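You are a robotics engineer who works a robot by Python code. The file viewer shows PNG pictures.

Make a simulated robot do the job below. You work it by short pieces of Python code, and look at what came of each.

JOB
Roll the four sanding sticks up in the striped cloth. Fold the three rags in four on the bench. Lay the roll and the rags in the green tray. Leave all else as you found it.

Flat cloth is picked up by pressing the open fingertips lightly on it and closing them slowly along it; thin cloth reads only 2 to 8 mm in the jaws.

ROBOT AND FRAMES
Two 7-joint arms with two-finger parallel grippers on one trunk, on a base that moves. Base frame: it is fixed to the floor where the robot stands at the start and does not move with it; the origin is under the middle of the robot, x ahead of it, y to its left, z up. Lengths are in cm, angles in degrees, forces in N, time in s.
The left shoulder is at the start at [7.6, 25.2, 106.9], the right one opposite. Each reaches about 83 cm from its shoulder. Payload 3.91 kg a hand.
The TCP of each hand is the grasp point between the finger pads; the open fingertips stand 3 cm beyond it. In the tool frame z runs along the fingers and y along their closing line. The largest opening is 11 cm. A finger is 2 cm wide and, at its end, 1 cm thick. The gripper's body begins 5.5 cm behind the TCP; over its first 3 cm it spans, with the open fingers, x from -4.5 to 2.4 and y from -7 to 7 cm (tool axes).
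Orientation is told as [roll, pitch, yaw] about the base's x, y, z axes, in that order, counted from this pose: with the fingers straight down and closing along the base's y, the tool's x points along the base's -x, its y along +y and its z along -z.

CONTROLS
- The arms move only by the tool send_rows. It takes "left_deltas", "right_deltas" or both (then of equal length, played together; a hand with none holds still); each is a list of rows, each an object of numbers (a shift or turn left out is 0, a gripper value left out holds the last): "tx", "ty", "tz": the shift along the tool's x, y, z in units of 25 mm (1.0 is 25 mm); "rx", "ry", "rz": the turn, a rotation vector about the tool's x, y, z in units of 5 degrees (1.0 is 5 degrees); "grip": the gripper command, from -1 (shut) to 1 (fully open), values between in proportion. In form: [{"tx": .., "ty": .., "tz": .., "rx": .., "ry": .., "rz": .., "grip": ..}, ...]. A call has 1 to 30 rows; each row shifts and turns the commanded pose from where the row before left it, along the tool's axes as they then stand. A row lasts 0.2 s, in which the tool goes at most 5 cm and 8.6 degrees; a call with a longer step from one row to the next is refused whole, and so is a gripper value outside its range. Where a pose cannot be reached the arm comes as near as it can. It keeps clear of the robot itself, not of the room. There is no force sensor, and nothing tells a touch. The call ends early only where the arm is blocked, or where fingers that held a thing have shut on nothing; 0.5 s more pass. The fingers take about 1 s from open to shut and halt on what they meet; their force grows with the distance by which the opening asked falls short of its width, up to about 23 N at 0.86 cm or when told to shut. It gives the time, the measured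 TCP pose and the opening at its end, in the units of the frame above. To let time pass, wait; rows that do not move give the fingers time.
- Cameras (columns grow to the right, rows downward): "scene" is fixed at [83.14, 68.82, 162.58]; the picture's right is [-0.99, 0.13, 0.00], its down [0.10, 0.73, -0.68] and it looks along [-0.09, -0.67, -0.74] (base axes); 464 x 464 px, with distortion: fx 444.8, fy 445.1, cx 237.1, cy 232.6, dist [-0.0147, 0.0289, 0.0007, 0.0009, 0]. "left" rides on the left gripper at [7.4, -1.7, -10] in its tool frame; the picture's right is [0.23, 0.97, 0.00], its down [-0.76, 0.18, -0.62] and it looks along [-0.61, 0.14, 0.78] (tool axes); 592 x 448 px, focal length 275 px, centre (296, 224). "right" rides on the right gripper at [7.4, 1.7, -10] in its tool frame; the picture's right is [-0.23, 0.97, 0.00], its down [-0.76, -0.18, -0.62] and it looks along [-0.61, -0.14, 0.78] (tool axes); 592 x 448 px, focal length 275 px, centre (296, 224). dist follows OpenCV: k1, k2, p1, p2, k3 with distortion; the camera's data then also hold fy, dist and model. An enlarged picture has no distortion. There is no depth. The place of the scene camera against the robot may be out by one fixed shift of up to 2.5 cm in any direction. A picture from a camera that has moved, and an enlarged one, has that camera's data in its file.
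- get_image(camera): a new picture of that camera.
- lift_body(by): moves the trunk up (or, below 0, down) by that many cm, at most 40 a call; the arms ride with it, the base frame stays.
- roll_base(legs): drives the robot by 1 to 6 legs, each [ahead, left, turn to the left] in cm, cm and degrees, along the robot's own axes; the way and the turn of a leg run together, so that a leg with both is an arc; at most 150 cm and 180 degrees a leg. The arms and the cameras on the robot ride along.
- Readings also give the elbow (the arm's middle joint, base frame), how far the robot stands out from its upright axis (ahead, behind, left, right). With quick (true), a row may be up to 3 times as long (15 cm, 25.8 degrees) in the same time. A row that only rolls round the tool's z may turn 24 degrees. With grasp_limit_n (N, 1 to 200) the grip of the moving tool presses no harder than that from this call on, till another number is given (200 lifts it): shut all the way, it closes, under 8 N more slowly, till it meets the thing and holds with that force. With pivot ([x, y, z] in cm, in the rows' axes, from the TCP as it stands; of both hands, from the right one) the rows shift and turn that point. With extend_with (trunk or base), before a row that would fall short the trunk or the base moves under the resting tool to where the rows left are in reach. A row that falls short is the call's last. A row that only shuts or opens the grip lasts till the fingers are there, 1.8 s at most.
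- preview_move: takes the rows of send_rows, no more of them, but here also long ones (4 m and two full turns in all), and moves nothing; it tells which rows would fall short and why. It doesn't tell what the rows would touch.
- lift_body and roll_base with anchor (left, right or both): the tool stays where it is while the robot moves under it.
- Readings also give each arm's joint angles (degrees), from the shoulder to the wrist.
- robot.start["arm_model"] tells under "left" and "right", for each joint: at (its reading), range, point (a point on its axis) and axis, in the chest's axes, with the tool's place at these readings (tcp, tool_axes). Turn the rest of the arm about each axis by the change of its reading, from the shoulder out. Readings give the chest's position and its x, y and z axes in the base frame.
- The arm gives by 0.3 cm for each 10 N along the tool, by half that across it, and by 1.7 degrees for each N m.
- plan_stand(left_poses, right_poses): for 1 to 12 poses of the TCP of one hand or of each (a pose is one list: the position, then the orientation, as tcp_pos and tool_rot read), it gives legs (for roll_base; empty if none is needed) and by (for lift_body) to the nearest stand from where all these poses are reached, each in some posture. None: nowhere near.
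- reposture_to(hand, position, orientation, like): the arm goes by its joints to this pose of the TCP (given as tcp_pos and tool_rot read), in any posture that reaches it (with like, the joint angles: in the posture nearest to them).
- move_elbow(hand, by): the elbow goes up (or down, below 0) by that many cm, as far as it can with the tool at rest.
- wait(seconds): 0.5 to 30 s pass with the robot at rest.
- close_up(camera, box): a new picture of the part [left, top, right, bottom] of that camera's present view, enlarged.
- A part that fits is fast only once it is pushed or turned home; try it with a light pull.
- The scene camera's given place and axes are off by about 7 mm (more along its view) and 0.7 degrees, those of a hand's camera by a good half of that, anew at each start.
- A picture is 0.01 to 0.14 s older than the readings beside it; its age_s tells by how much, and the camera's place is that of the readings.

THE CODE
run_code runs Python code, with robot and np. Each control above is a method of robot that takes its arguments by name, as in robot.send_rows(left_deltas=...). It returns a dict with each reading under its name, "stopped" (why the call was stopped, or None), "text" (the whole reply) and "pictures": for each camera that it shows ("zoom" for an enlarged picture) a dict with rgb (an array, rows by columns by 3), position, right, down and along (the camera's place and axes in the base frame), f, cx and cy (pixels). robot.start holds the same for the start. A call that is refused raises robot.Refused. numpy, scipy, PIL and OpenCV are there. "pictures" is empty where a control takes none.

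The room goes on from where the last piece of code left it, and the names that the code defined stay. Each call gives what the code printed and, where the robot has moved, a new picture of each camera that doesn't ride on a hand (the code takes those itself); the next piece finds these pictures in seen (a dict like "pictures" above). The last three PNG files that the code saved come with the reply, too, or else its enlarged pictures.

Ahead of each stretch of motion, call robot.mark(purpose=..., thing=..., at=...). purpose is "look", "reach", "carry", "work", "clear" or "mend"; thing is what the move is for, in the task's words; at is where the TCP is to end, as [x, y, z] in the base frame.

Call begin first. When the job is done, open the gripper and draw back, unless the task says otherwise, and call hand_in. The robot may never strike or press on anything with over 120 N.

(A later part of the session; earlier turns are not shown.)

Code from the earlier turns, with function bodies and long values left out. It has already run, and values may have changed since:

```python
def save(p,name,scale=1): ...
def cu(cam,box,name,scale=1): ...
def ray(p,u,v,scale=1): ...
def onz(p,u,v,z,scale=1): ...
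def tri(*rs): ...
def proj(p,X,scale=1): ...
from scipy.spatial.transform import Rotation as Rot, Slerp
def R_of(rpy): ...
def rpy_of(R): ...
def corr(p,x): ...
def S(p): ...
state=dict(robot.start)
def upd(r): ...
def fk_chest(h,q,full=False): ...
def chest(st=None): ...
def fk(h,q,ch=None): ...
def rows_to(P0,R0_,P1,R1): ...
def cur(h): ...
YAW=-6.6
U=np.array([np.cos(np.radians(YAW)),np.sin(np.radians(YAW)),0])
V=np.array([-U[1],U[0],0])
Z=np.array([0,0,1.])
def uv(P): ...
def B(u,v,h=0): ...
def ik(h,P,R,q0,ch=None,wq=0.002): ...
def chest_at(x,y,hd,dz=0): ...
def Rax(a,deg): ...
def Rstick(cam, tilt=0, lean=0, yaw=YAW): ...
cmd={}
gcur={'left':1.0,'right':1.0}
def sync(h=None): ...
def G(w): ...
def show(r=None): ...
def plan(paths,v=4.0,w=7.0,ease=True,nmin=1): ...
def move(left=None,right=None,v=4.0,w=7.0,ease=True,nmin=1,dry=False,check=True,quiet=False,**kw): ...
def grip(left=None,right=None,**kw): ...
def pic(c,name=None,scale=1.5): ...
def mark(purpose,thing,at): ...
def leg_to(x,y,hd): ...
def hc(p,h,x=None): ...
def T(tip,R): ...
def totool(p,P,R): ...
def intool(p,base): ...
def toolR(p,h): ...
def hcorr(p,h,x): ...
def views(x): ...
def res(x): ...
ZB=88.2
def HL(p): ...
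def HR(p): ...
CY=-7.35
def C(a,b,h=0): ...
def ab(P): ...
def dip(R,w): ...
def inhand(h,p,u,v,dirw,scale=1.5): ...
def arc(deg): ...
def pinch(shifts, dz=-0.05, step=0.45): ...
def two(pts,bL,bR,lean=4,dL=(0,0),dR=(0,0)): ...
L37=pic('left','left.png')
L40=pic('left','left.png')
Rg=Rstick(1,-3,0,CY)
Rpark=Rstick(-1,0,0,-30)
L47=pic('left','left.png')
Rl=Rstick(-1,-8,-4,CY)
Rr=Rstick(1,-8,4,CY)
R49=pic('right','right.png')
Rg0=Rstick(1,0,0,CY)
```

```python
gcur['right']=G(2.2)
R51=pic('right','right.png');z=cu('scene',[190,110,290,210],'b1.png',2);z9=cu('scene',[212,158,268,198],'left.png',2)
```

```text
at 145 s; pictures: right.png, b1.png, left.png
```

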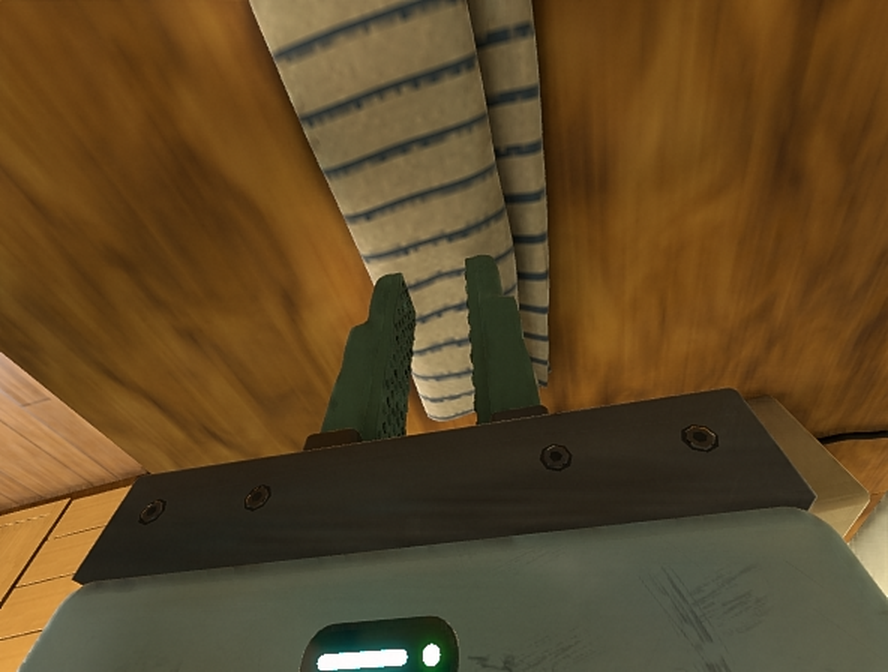

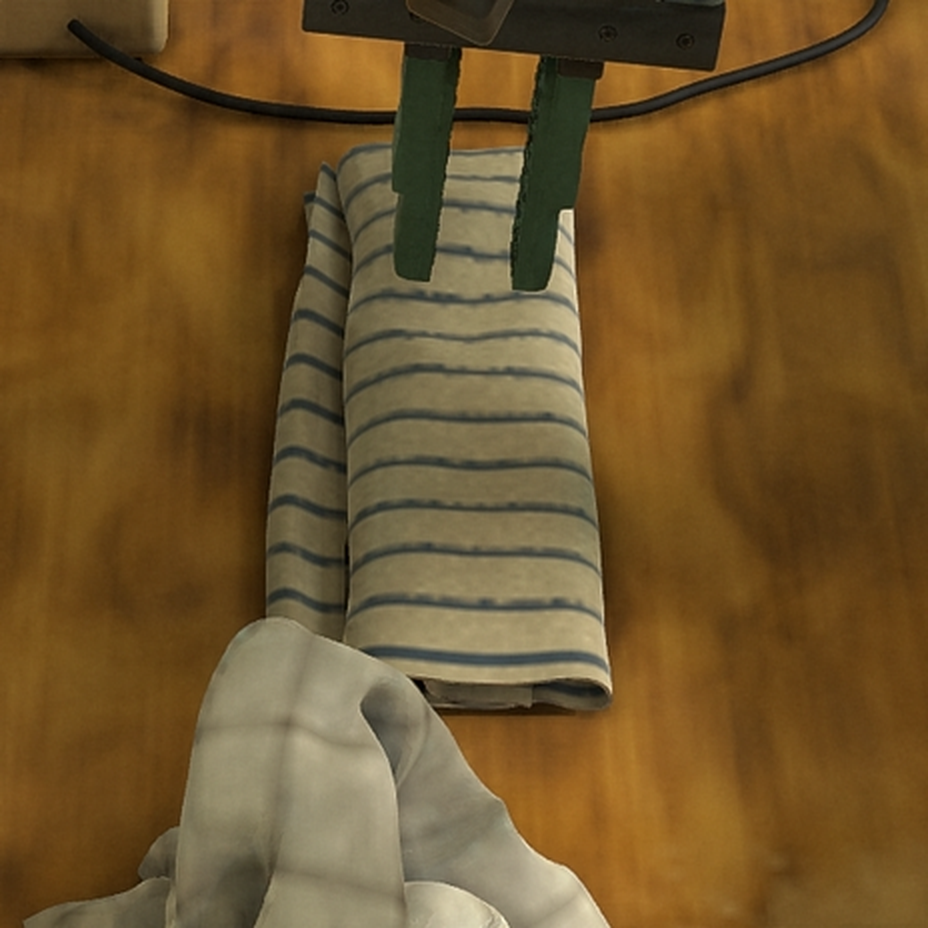

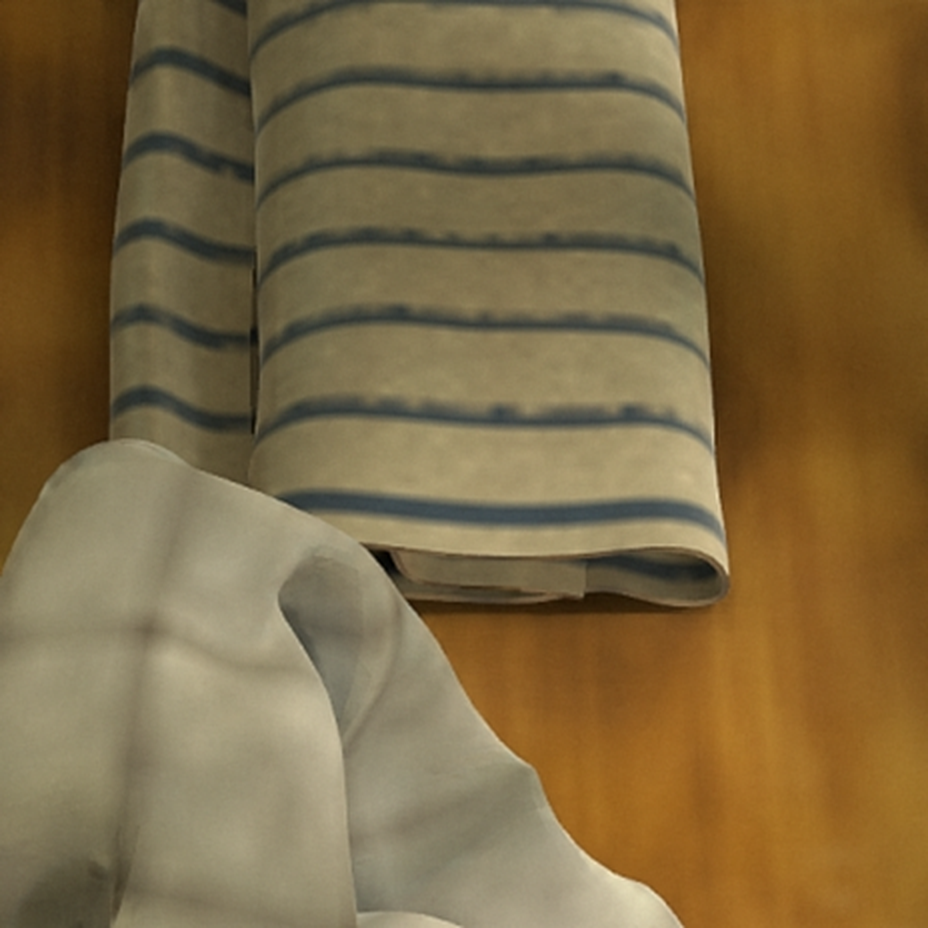

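```python
f_=[ab(onz(HR(R51),u,v,ZB+h,1.5)) for u,v,h in[(250,0,1.2),(370,270,1.2),(468,0,1.4),(514,250,1.4),(530,0,1),(548,250,1)]];print(f_)
print([ab(onz(S(z),u,v,ZB+h,2)) for u,v,h in[(587,420,1.2),(345,420,1.3),(277,420,.8)]])
```

```text
[array([3.37, 8.94, 1.2 ]), array([ 3.74, -1.29,  1.2 ]), array([10.24,  7.29,  1.4 ]), array([10.51, -2.1 ,  1.4 ]), array([12.38,  6.79,  1.  ]), array([12.18, -2.78,  1.  ])]
[array([3.46, 0.67, 1.2 ]), array([10.46,  0.8 ,  1.3 ]), array([12.44,  0.16,  0.8 ])]
at 145 s; pictures: none, as the robot has not moved
```

```python
mark('mend','roll',T(C(9.2,-0.2,0.45),Rg0))
move(right=[(T(C(6.75,-0.2,3.2),Rg0),Rg0,7.7),(T(C(6.75,-0.2,0.45),Rg0),Rg0)],v=1.2)
move(right=[(T(C(9.2,-0.2,0.45),Rg0),Rg0,2.0)],v=0.22,ease=False,grasp_limit_n=12)
grip(right=0)
R52=pic('right','right.png');z=cu('scene',[190,110,290,210],'b1.png',2)
```

```text
right 7 rows; err [-0.03 -0.02  0.01] 0.39 uvh [ 23.29 -25.87   3.46] w 7.73
right 12 rows; err [-0.1   0.06  0.07] 0.4 uvh [ 25.66 -25.84   3.52] w 2.92
grip 3.03 2.92 None
at 151 s; pictures: scene, right.png, b1.png
```

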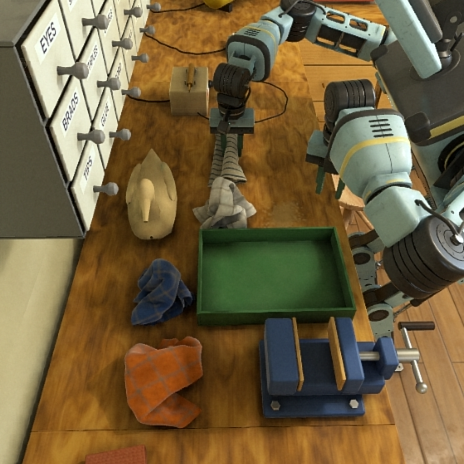

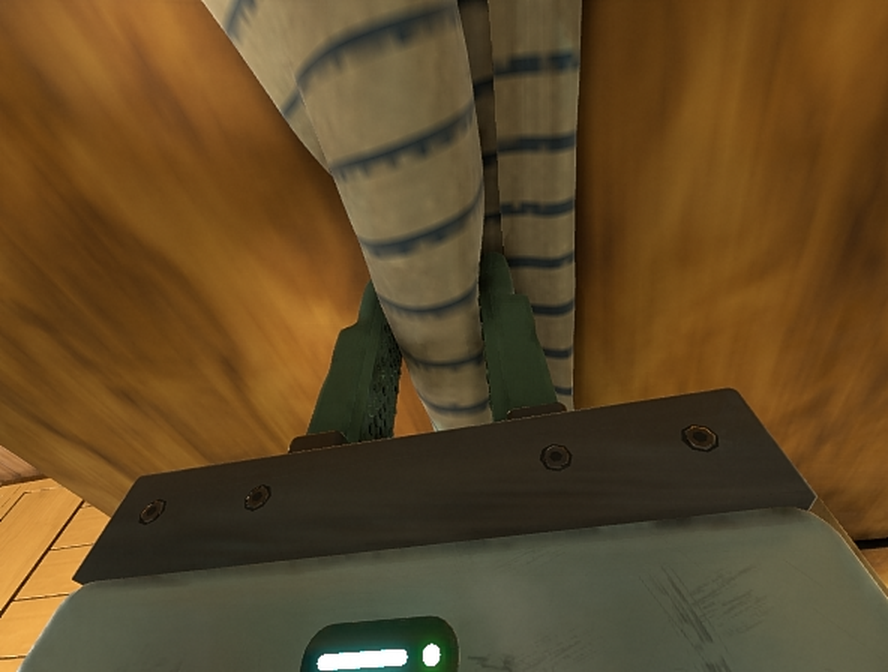

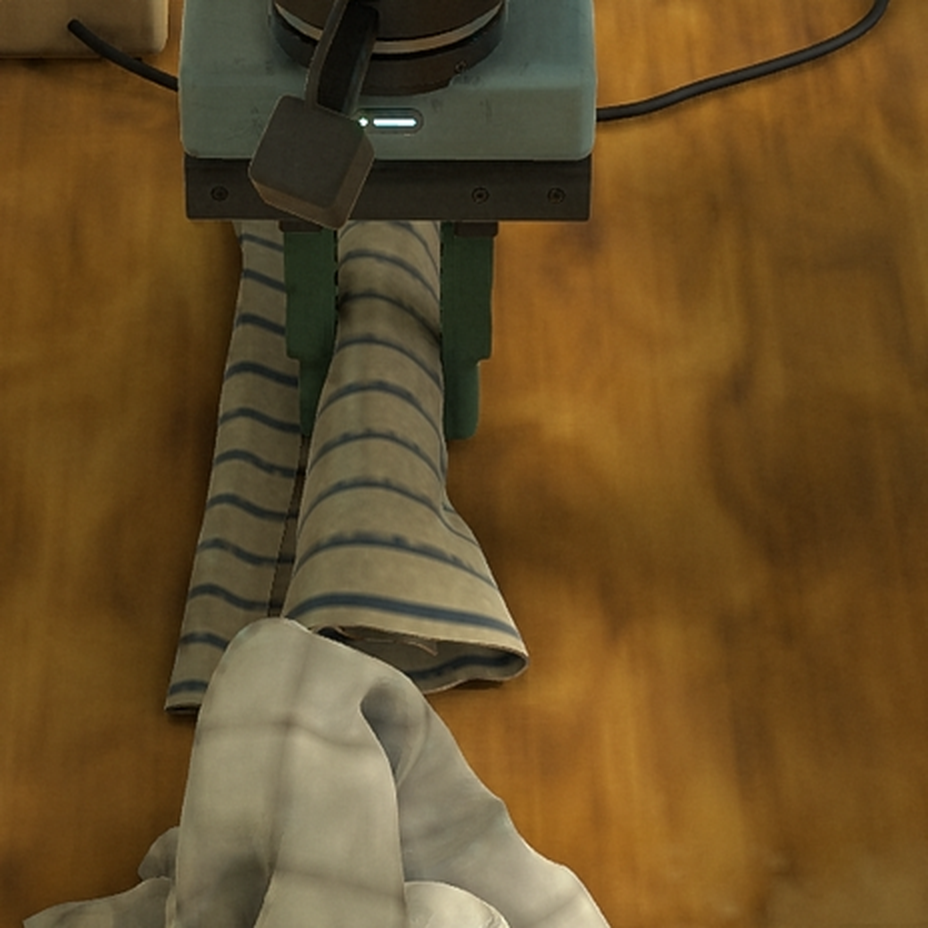

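```python
mark('work','roll',T(C(9.5,-0.6,7.5),Rg0))
move(right=[(T(C(9.3,-0.3,2.5),Rg0),Rg0),(T(C(9.5,-0.6,7.5),Rg0),Rg0)],v=1.0)
R53=pic('right','right.png');z=cu('scene',[190,90,290,210],'b1.png',2)
```

```text
right 10 rows; err [-0.06  0.    0.04] 0.38 uvh [ 26.   -26.3   10.54] w 2.77
at 154 s; pictures: scene, right.png, b1.png
```

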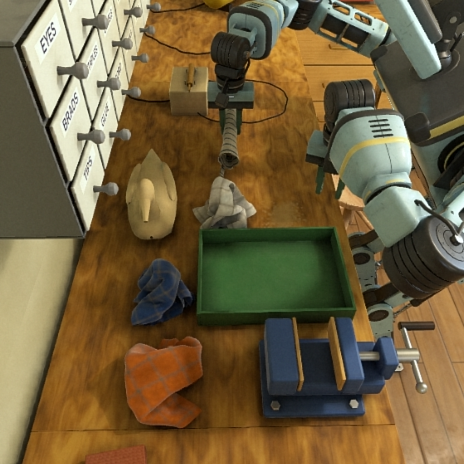

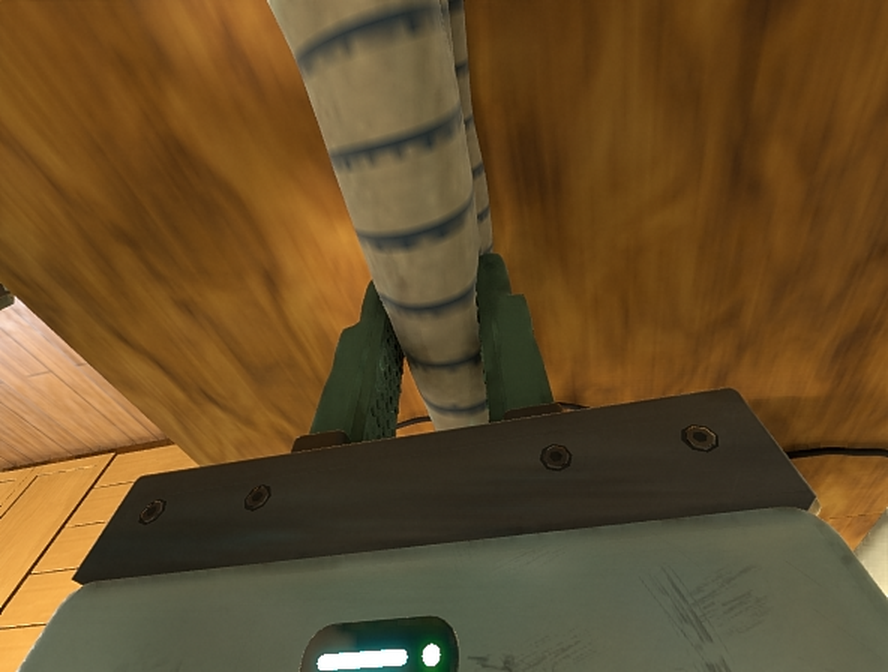

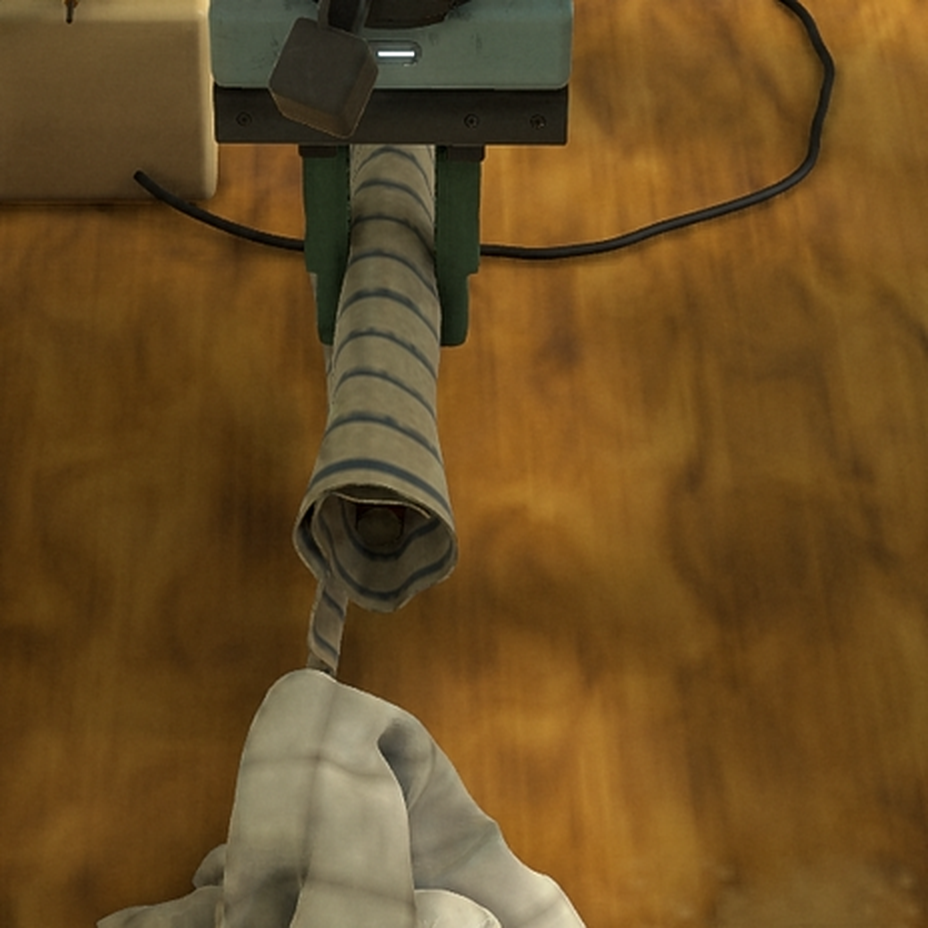

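```python
mark('work','roll',T(C(19,-2,0.7),Rg0))
move(right=[(T(C(12.5,-1.8,6.8),Rg0),Rg0),(T(C(15.5,-2,4.6),Rg0),Rg0),(T(C(17.8,-2,2.4),Rg0),Rg0)],v=1.2)
z=cu('scene',[160,110,260,210],'b1.png',2);R54=pic('right','right.png')
```

```text
right 11 rows; err [-0.03  0.02 -0.  ] 0.27 uvh [ 34.31 -27.78   5.4 ] w 2.7
at 158 s; pictures: scene, b1.png, right.png
```

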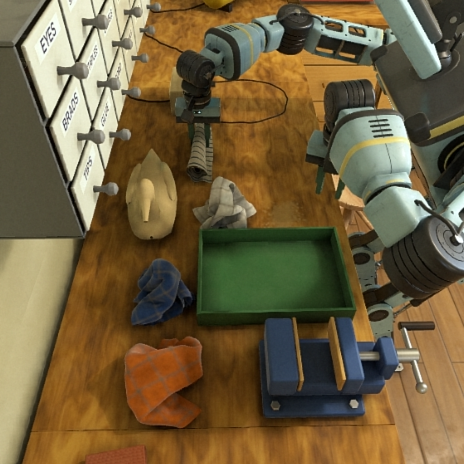

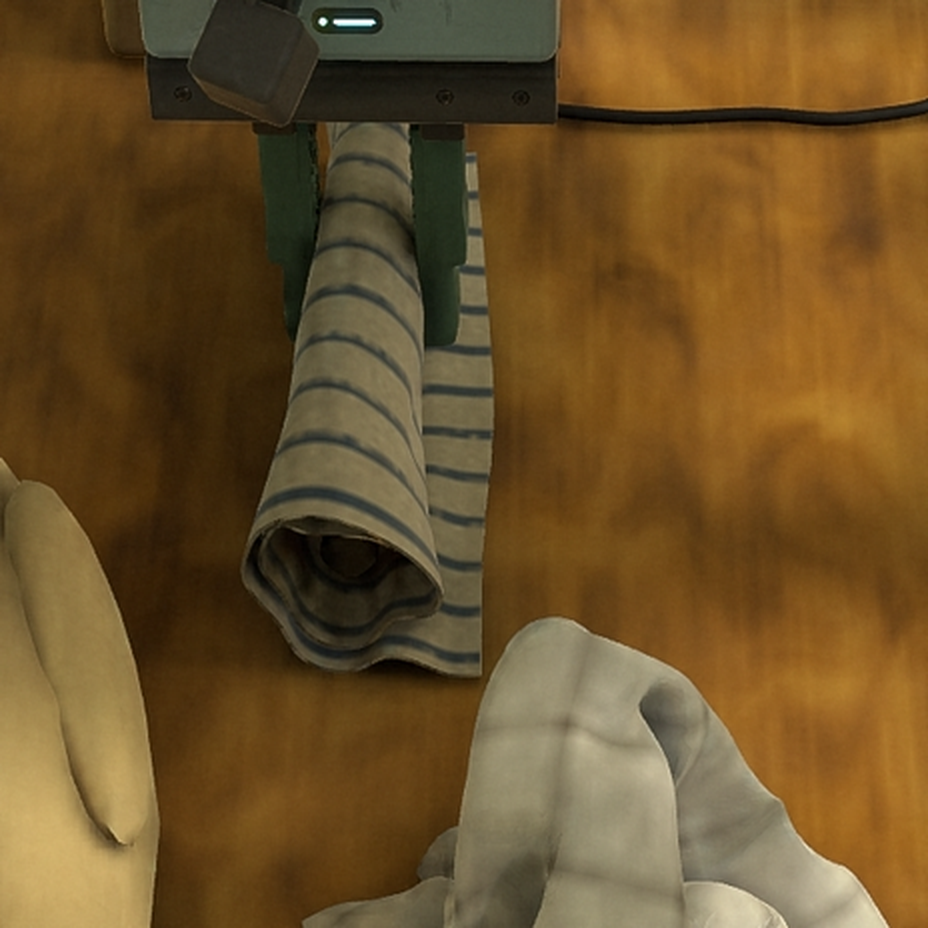

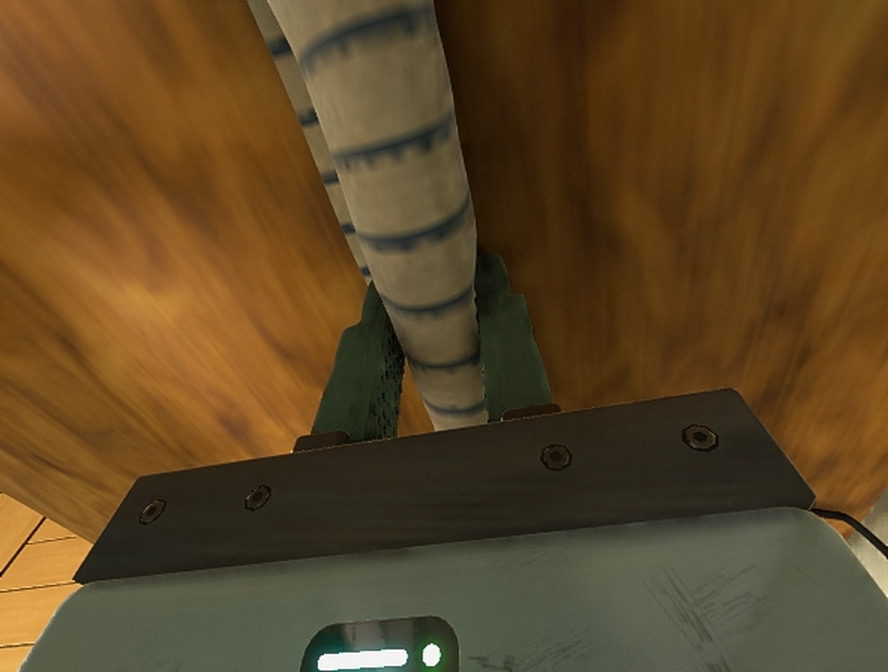

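```python
Rt=Rstick(1,10,0,CY)
move(right=[(T(C(18.6,-2,1.0),Rt),Rt)],v=0.6,w=3)
gcur['right']=G(2.5)
mark('clear','roll',T(C(18,-2,7),Rg0))
move(right=[(T(C(18.0,-2,0.9),Rg0),Rg0,5.2)],v=0.1,ease=False)
z=cu('scene',[160,110,260,210],'b1.png',2);R54=pic('right','right.png')
```

```text
right 6 rows; err [-0.14  0.06  0.32] 0.23 uvh [ 34.47 -27.76   4.27] w 1.81
right 2 rows; err [-0.08  0.02  0.1 ] 0.52 uvh [ 34.46 -27.79   4.  ] w 5.25
at 161 s; pictures: scene, b1.png, right.png
```

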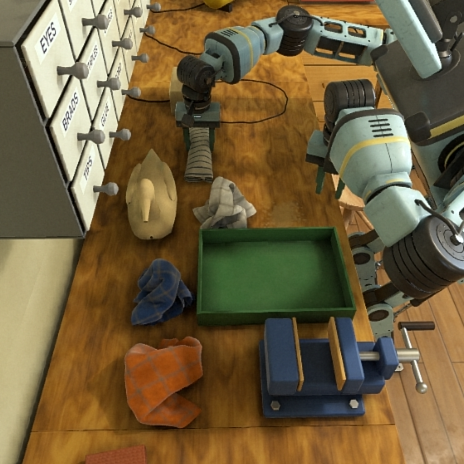

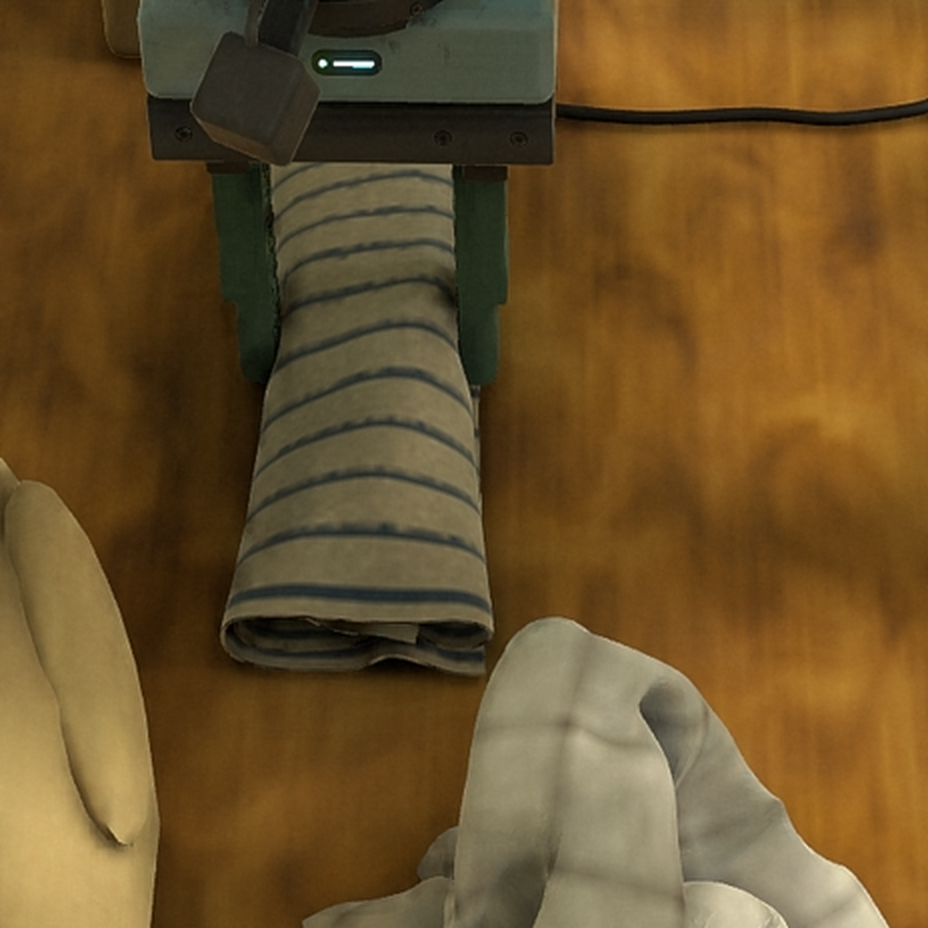

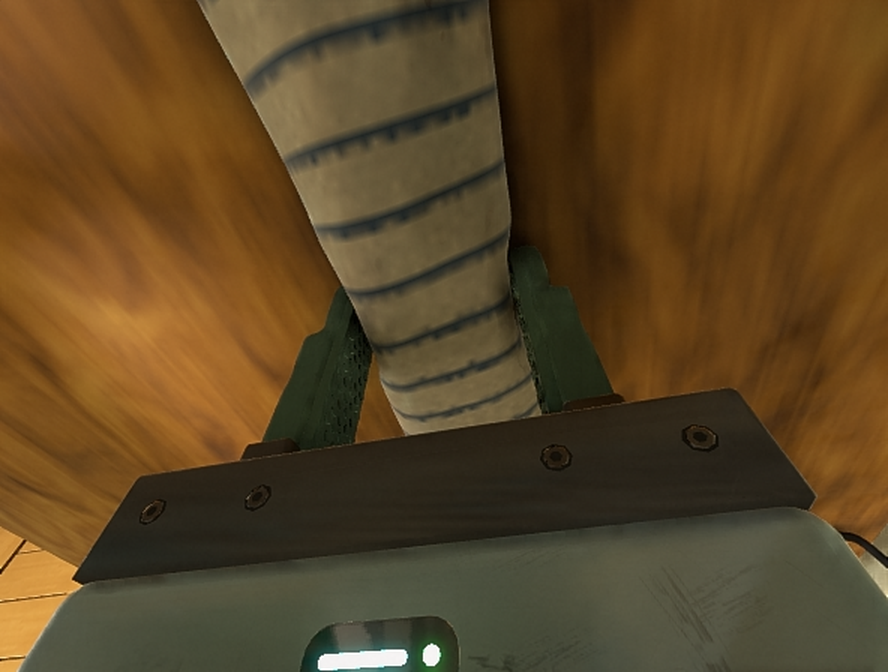

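```python
move(right=[(T(C(18.0,-2,0.9),Rg0),Rg0,7.6)],nmin=5,ease=False,grasp_limit_n=200)
Rrp=R_of([0,0,-50])
move(right=[(T(C(18.0,-2,6),Rg0),Rg0),(T(B(24,-27,13),R_of([0,0,-70])),R_of([0,0,-70]),5),(T(B(17,-22,17),R_of([0,0,-30])),R_of([0,0,-30]),4)],v=3)
z=cu('scene',[160,110,270,240],'b1.png',2);R55=pic('right','right.png');L55=pic('left','left.png')
```

```text
right 5 rows; err [-0.1   0.06  0.08] 0.43 uvh [ 34.44 -27.76   3.98] w 7.62
right 14 rows; err [-0.08  0.07  0.07] 0.1 uvh [ 16.91 -21.94  20.07] w 4.11
at 166 s; pictures: scene, b1.png, right.png, left.png
```

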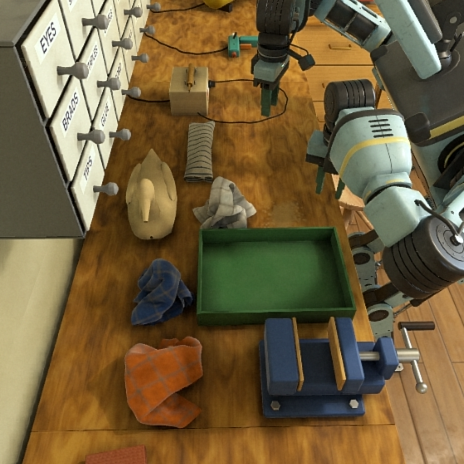

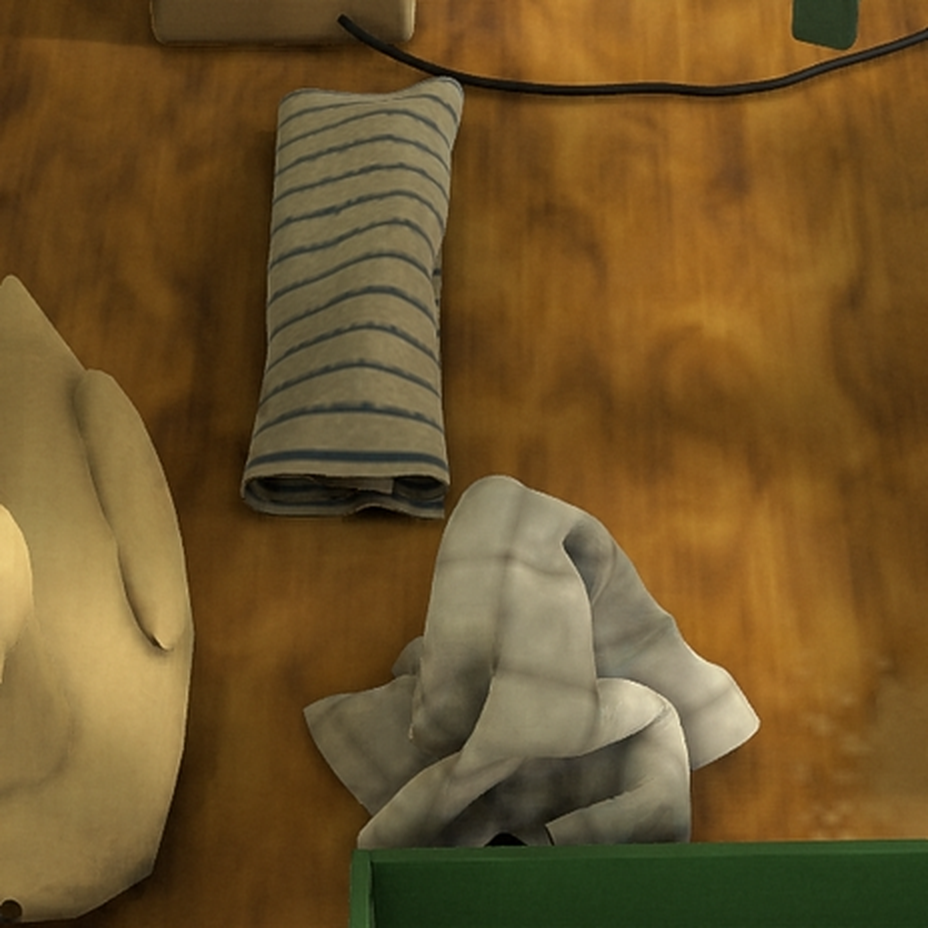

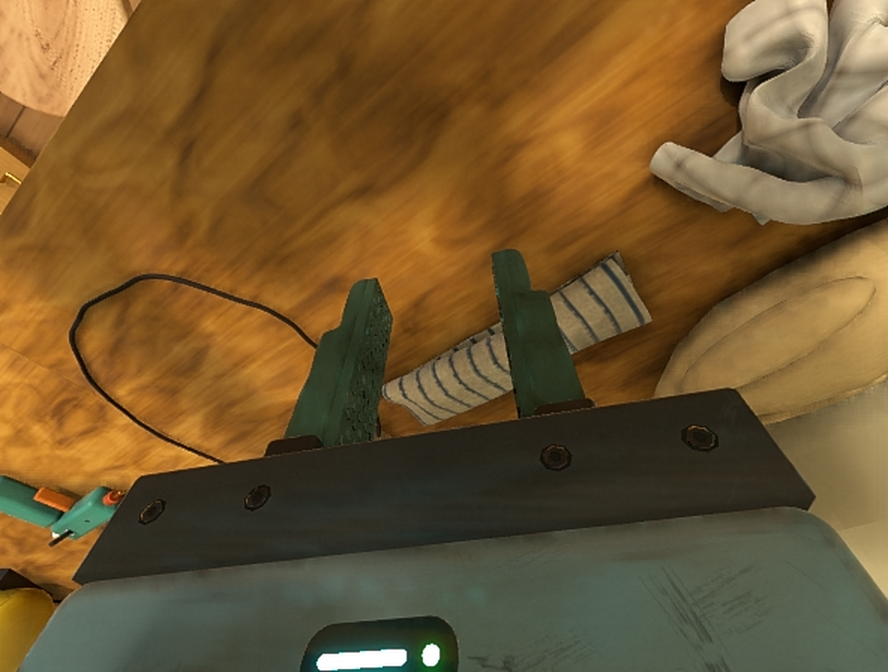

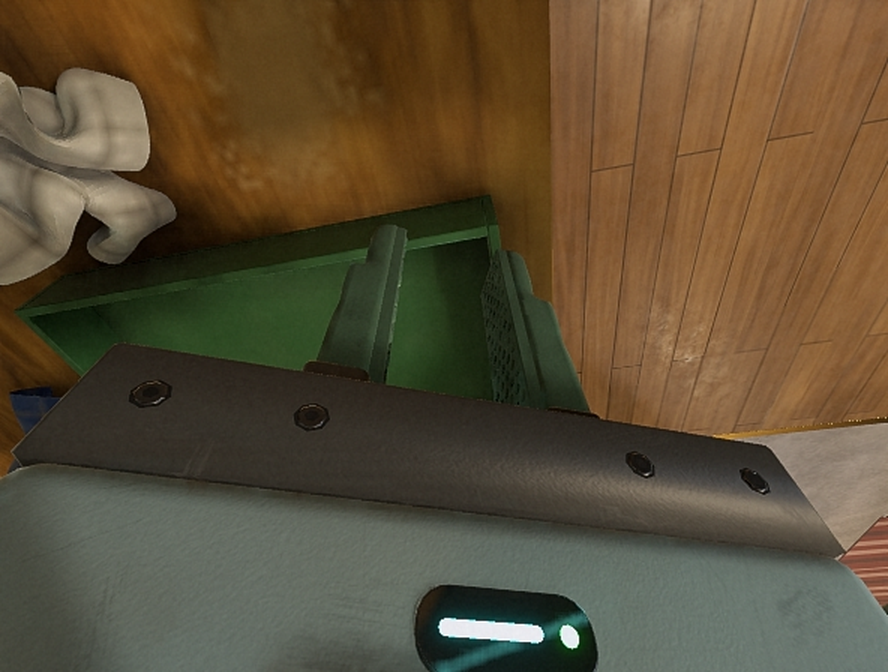

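```python
g1=cu('scene',[188,170,262,240],'b1.png',2);g2=cu('right',[420,0,592,165],'right.png',1.5);g3=cu('left',[0,30,150,210],'left.png',1.5)
```

```text
at 166 s; pictures: b1.png, right.png, left.png
```

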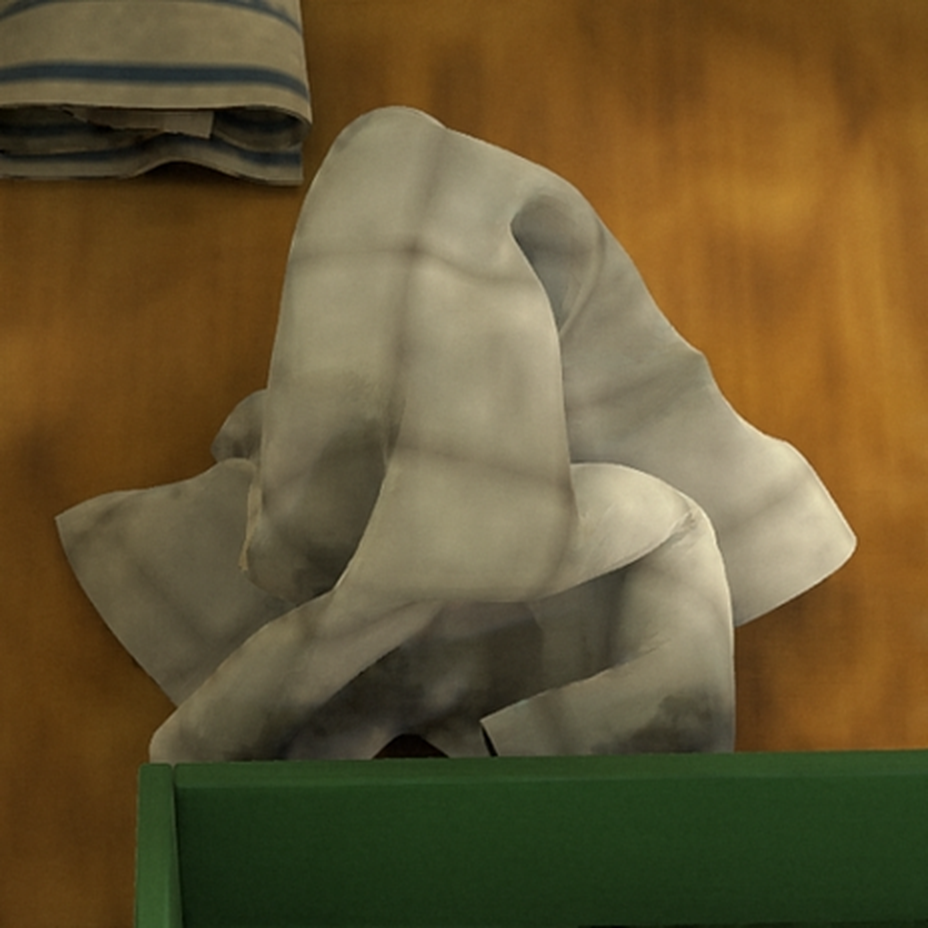

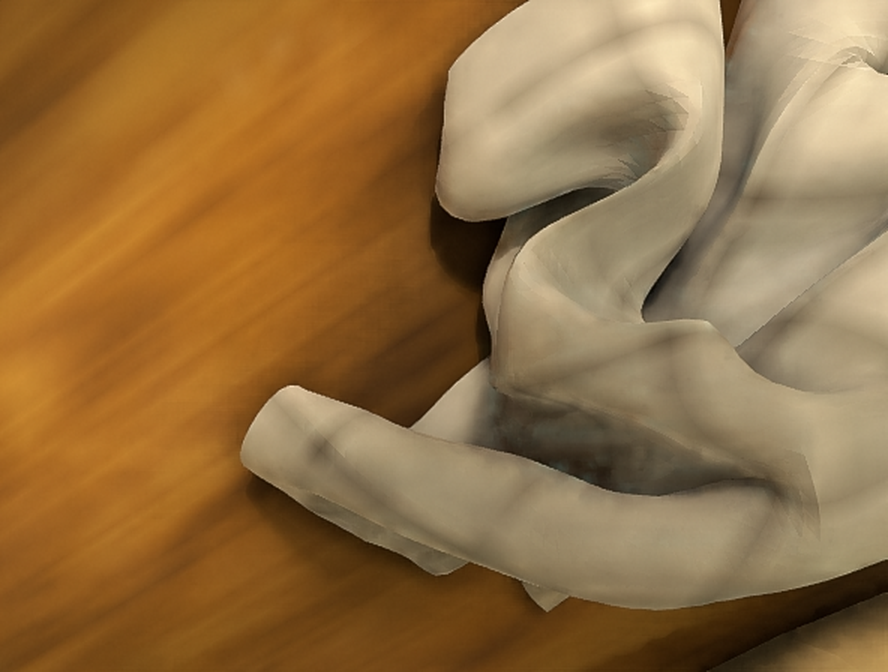

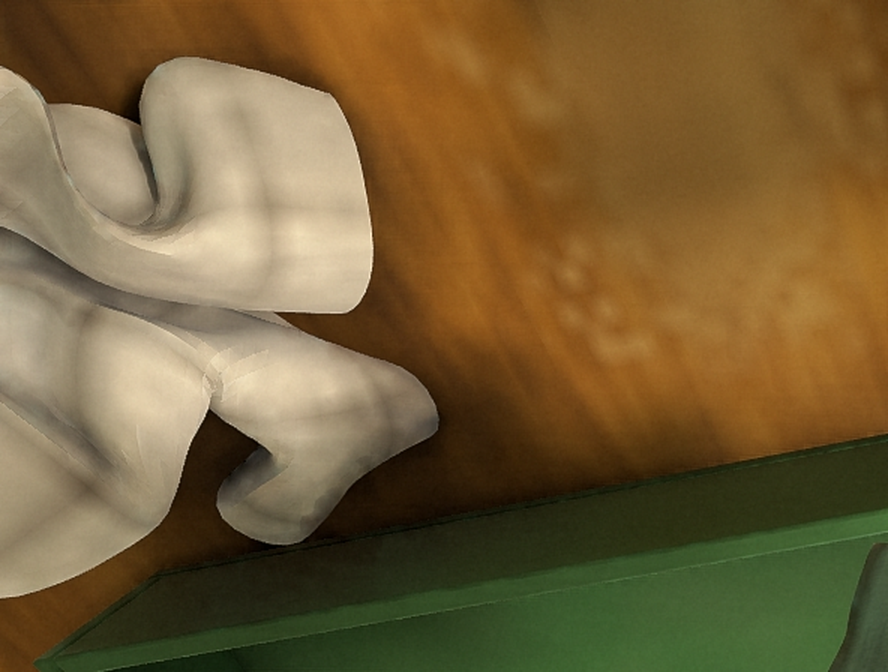

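```python
def t2(*a): 
    X,e=tri(*a);return uv(X),e
print('corner',t2(ray(S(g1),56,517,2),ray(HR(g2),548,610,1.5)))
for u,v in[(56,517),(180,705),(220,465),(120,490),(100,620),(245,570),(482,720)]: print((u,v),uv(onz(S(g1),u,v,ZB+.5,2)))
print('top?',t2(ray(S(g1),385,110,2),ray(HR(g2),255,420,1.5)))
print('others',[uv(onz(HR(g2),u,v,ZB+.5,1.5)) for u,v in[(440,574),(445,75),(440,190)]])
print('L37',[uv(onz(HL(L37),u,v,ZB+.5,1.5)) for u,v in[(105,272),(140,256)]],'L40',[uv(onz(HL(L40),u,v,ZB+.5,1.5)) for u,v in[(176,310),(226,288)]])
print('corner2',t2(ray(HL(L40),176,310,1.5),ray(HL(L37),105,272,1.5),ray(S(g1),56,517,2)),t2(ray(HL(L40),226,288,1.5),ray(HL(L37),140,256,1.5),ray(HL(L47),297,332,1.5)))
```

```text
corner (array([35.44, -5.53,  0.13]), [0.17, 0.17])
(56, 517) [35.54 -5.31  0.5 ]
(180, 705) [33.06 -0.35  0.5 ]
(220, 465) [32.45 -6.68  0.5 ]
(120, 490) [34.35 -6.03  0.5 ]
(100, 620) [34.61 -2.56  0.5 ]
(245, 570) [31.92 -3.84  0.5 ]
(482, 720) [27.49  0.12  0.5 ]
top? (array([ 26.76, -11.61,   3.42]), [2.79, 2.79])
others [array([32.1 , -7.73,  0.5 ]), array([20.83, -4.79,  0.5 ]), array([22.91, -5.42,  0.5 ])]
L37 [array([34.79, -6.3 ,  0.5 ]), array([32.06, -8.19,  0.5 ])] L40 [array([35.18, -6.34,  0.5 ]), array([32.38, -8.17,  0.5 ])]
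corner2 (array([35.51, -5.87, -0.11]), [0.08, 0.05, 0.1]) (array([32.52, -7.88,  0.05]), [0.01, 0.0, 0.01])
at 166 s; pictures: none, as the robot has not moved
```

```python
def Ry_(yawb,pitch=0,roll=0):
    # yaw in bench frame; optional extra tilt: pitch>0 fingers to +u, roll>0 fingers to +v
    return Rax(V,-pitch)@Rax(U,roll)@R_of([0,0,YAW+yawb])
Rc=Ry_(159)
mark('reach','grey rag',T(B(33.3,-4.8,0.2),Rc))
move(left=[(T(B(22,-1,13),Ry_(120)),Ry_(120)),(T(B(33.6,-4.8,10),Rc),Rc,3.4)]);show()
L56=pic('left','left.png')
```

```text
left 16 rows; err [ 0.01  0.01 -0.04] 0.3 uvh [33.61 -4.79 12.96] w 3.33
left uvh [33.61 -4.79 12.96] xyz [79.84, -8.62, 101.16] rot [0.2, -0.1, 152.6] w 3.33 q [135, 16, -91, 57, -80, 99, 20] elb [ 57.  12. 115.]
right uvh [ 16.96 -21.97  20.08] xyz [61.32, -23.77, 108.28] rot [-0.1, 0.0, -30.1] w 4.11 q [149, 17, -90, 90, -64, 98, -81] elb [ 48. -51. 122.]
t 169.2 base [14.81, -14.98, -6.1] chest [20.57, -15.65, 108.16] stopped None
at 169 s; pictures: scene, left.png
```

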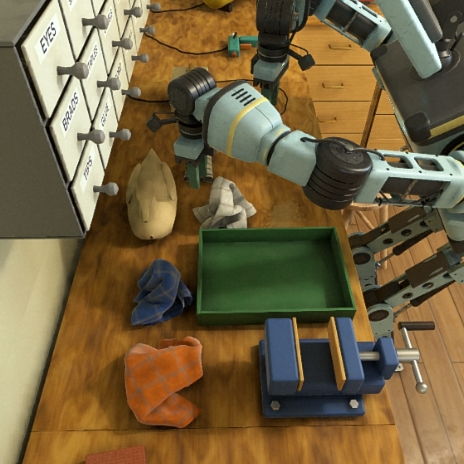

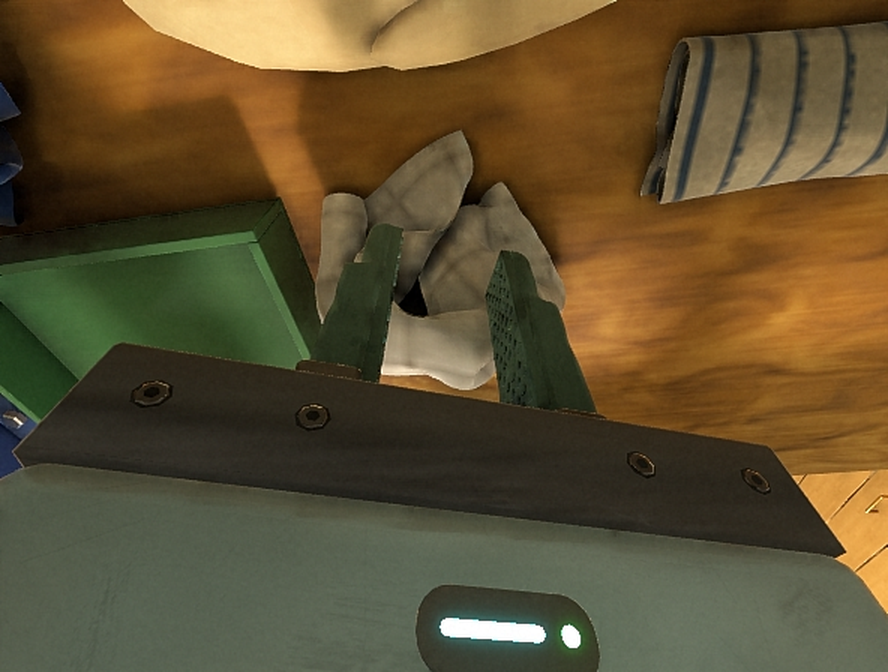

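```python
g4=cu('left',[200,70,390,270],'left.png',1.5)
for u,v in[(461,130),(474,168),(460,205),(410,160),(368,197),(502,182)]: print((u,v),uv(onz(HL(L56),u,v,ZB+.3,1.5)))
print(t2(ray(HL(L56),461,130,1.5),ray(S(g1),56,517,2),ray(HR(g2),548,610,1.5)))
```

```text
(461, 130) [35.55 -5.83  0.3 ]
(474, 168) [33.62 -6.31  0.3 ]
(460, 205) [31.72 -5.36  0.3 ]
(410, 160) [34.47 -3.03  0.3 ]
(368, 197) [32.86 -0.36  0.3 ]
(502, 182) [32.68 -7.75  0.3 ]
(array([35.47, -5.66,  0.08]), [0.17, 0.13, 0.26])
at 169 s; pictures: left.png
```

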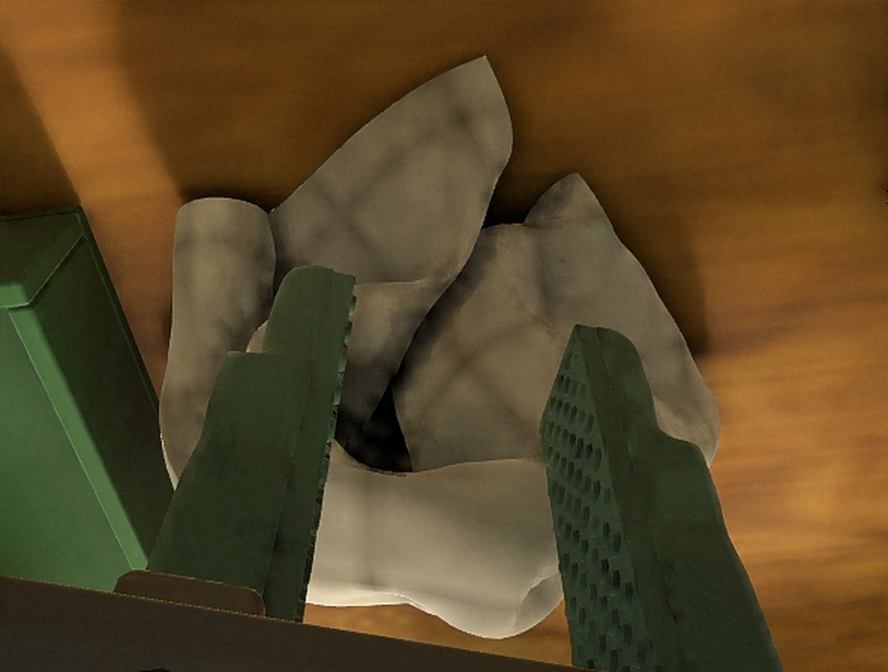

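```python
Rc=Ry_(154);pt=B(33.35,-4.5,0.12)
move(left=[(T(pt+[0.4,0,3],Rc),Rc,3.0),(T(pt,Rc),Rc)],v=1.6)
L57=pic('left','b1.png')
pinch({'left':[0,0,0]},dz=-0.06)
L58=pic('left','left.png')
```

```text
left 9 rows; err [0.03 0.03 0.16] 0.14 uvh [33.37 -4.46  3.28] w 3.03
left err [-0.02  0.01  0.18] w 0.26 None
at 174 s; pictures: scene, b1.png, left.png
```

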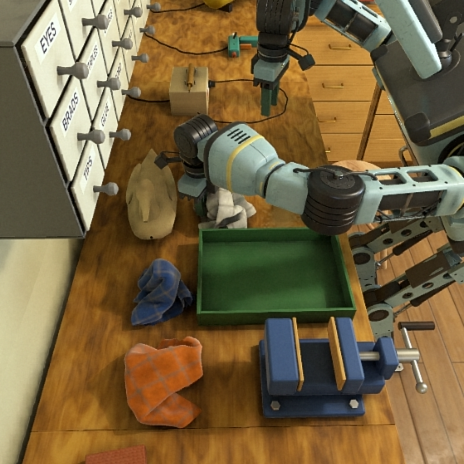

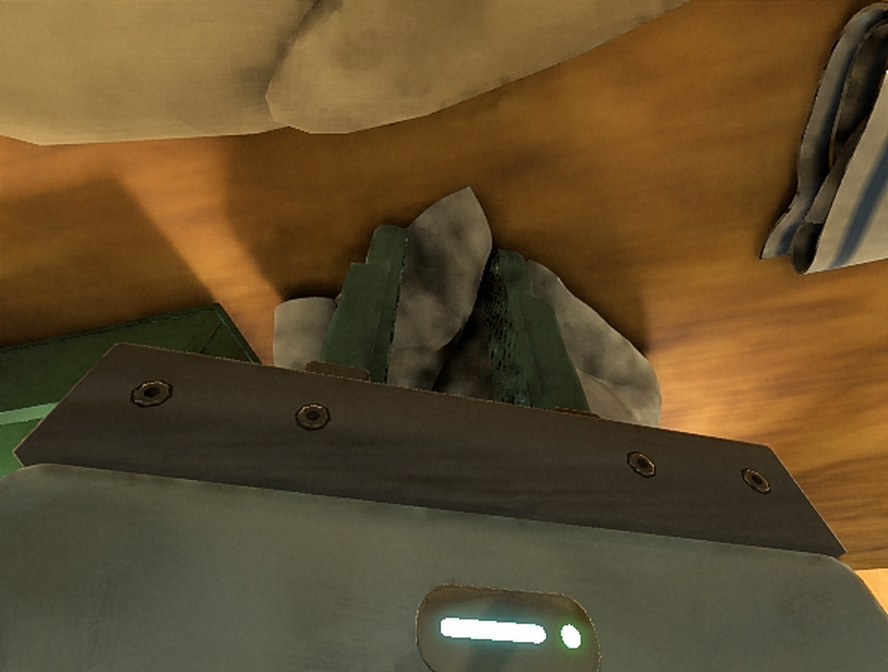

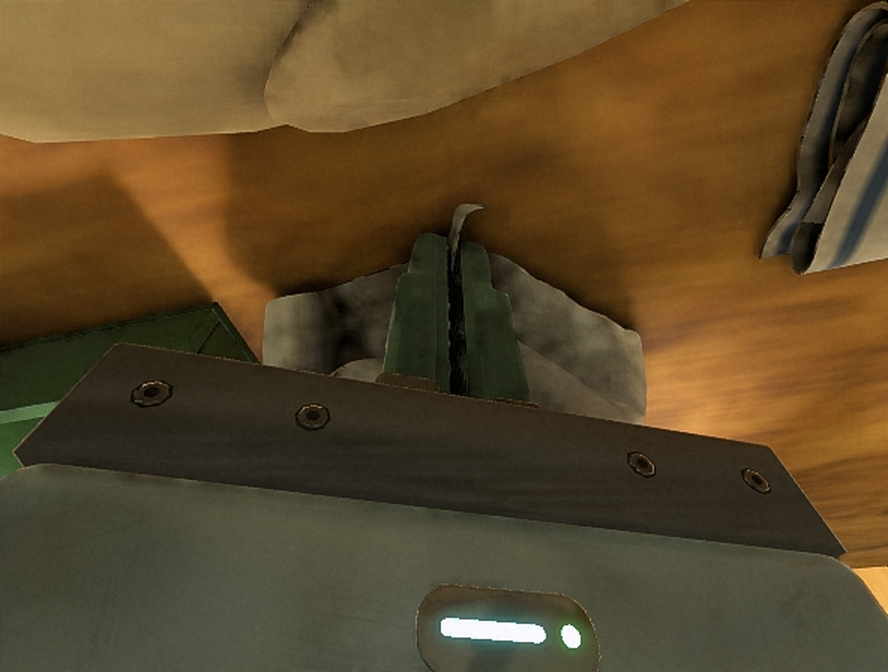

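```python
def W(d): return d[0]*U+d[1]*V+d[2]*Z
def Rdir(zd,xh):
    z_=W(zd);z_=z_/np.linalg.norm(z_);x_=W(xh);x_=x_-z_*(x_@z_);x_/=np.linalg.norm(x_);return np.c_[x_,np.cross(z_,x_),z_]
def simq(h,wps,n=6):
    q=np.array(state[h+'_joint angles']);P0,R0_=cmd[h]
    for wp in wps:
        sl=Slerp([0,1],Rot.from_matrix([R0_,wp[1]]))
        for t in np.linspace(0,1,n+1)[1:]:
            q,e=ik(h,P0+(wp[0]-P0)*t,sl(t).as_matrix(),q)
        P0,R0_=wp[0],wp[1];print(h,q.round(),round(e,2),'elb',uv(fk(h,q)[2][3]).round(),'wr',uv(fk(h,q)[2][5]).round())
RH=Rdir((0.75,-0.45,-0.45),(0.3,-0.2,1))
Rm=Rdir((0.3,-0.15,-0.9),(1,-0.45,0.3))
wl=[(T(B(31.5,-5,7),Rc),Rc),(T(B(26,-7,20),Rm),Rm),(T(B(20,-10,36),RH),RH)]
RV=Rdir((0.2,0.93,-0.3),(0,0.3,1))
Rm2=Rdir((0.1,0.45,-0.9),(-0.3,1,0.3))
wr=[(T(B(16,-27,17),Ry_(-55)),Ry_(-55)),(T(B(15,-32,18),Rm2),Rm2),(T(B(15,-35,21),RV),RV)]
simq('left',wl);simq('right',wr)
move(left=wl,right=wr,dry=True)
```

```text
left [134.  20. -93.  67. -80.  95.  21.] 0.0 elb [ 9. 15. 26.] wr [32. -5. 29.]
left [145.  32. -85.  93. -81.  90.  39.] 0.0 elb [ 4. 22. 31.] wr [19. -4. 41.]
left [153.  44. -72. 118. -99.  71.  52.] 0.0 elb [-1. 28. 33.] wr [ 3.  0. 46.]
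right [153.  26. -95.  98. -61.  95. -52.] 0.0 elb [  4. -55.  35.] wr [ 16. -27.  39.]
right [150.  51. -90. 114. -59.  76. -40.] 0.0 elb [ -2. -68.  30.] wr [ 13. -42.  38.]
right [132.  77. -85. 122. -33.  42. -52.] 0.0 elb [-12. -75.  21.] wr [ 11. -56.  28.]
PREVIEW 19 rows: every row is in reach
at 174 s; pictures: scene
```

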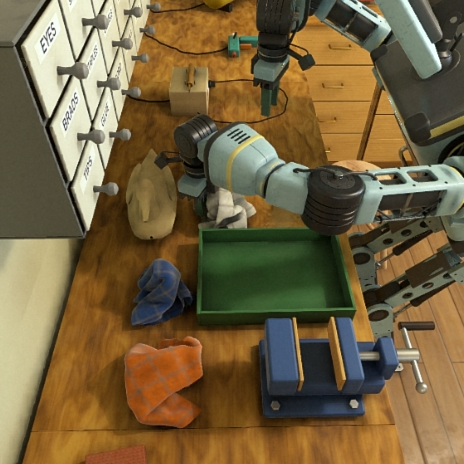

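```python
mark('work','grey rag',wl[-1][0])
move(left=wl,right=wr,v=3.2)
R59=pic('right','right.png');L59=pic('left','left.png');z=cu('scene',[170,30,340,230],'b1.png',2)
```

```text
left 19 rows; err [-0.01  0.02  0.01] 0.28 uvh [17.7  -8.61 37.38] w 0.26
right 19 rows; err [-0.09  0.    0.04] 0.28 uvh [ 14.31 -37.81  21.94] w 4.11
at 180 s; pictures: scene, right.png, left.png, b1.png
```

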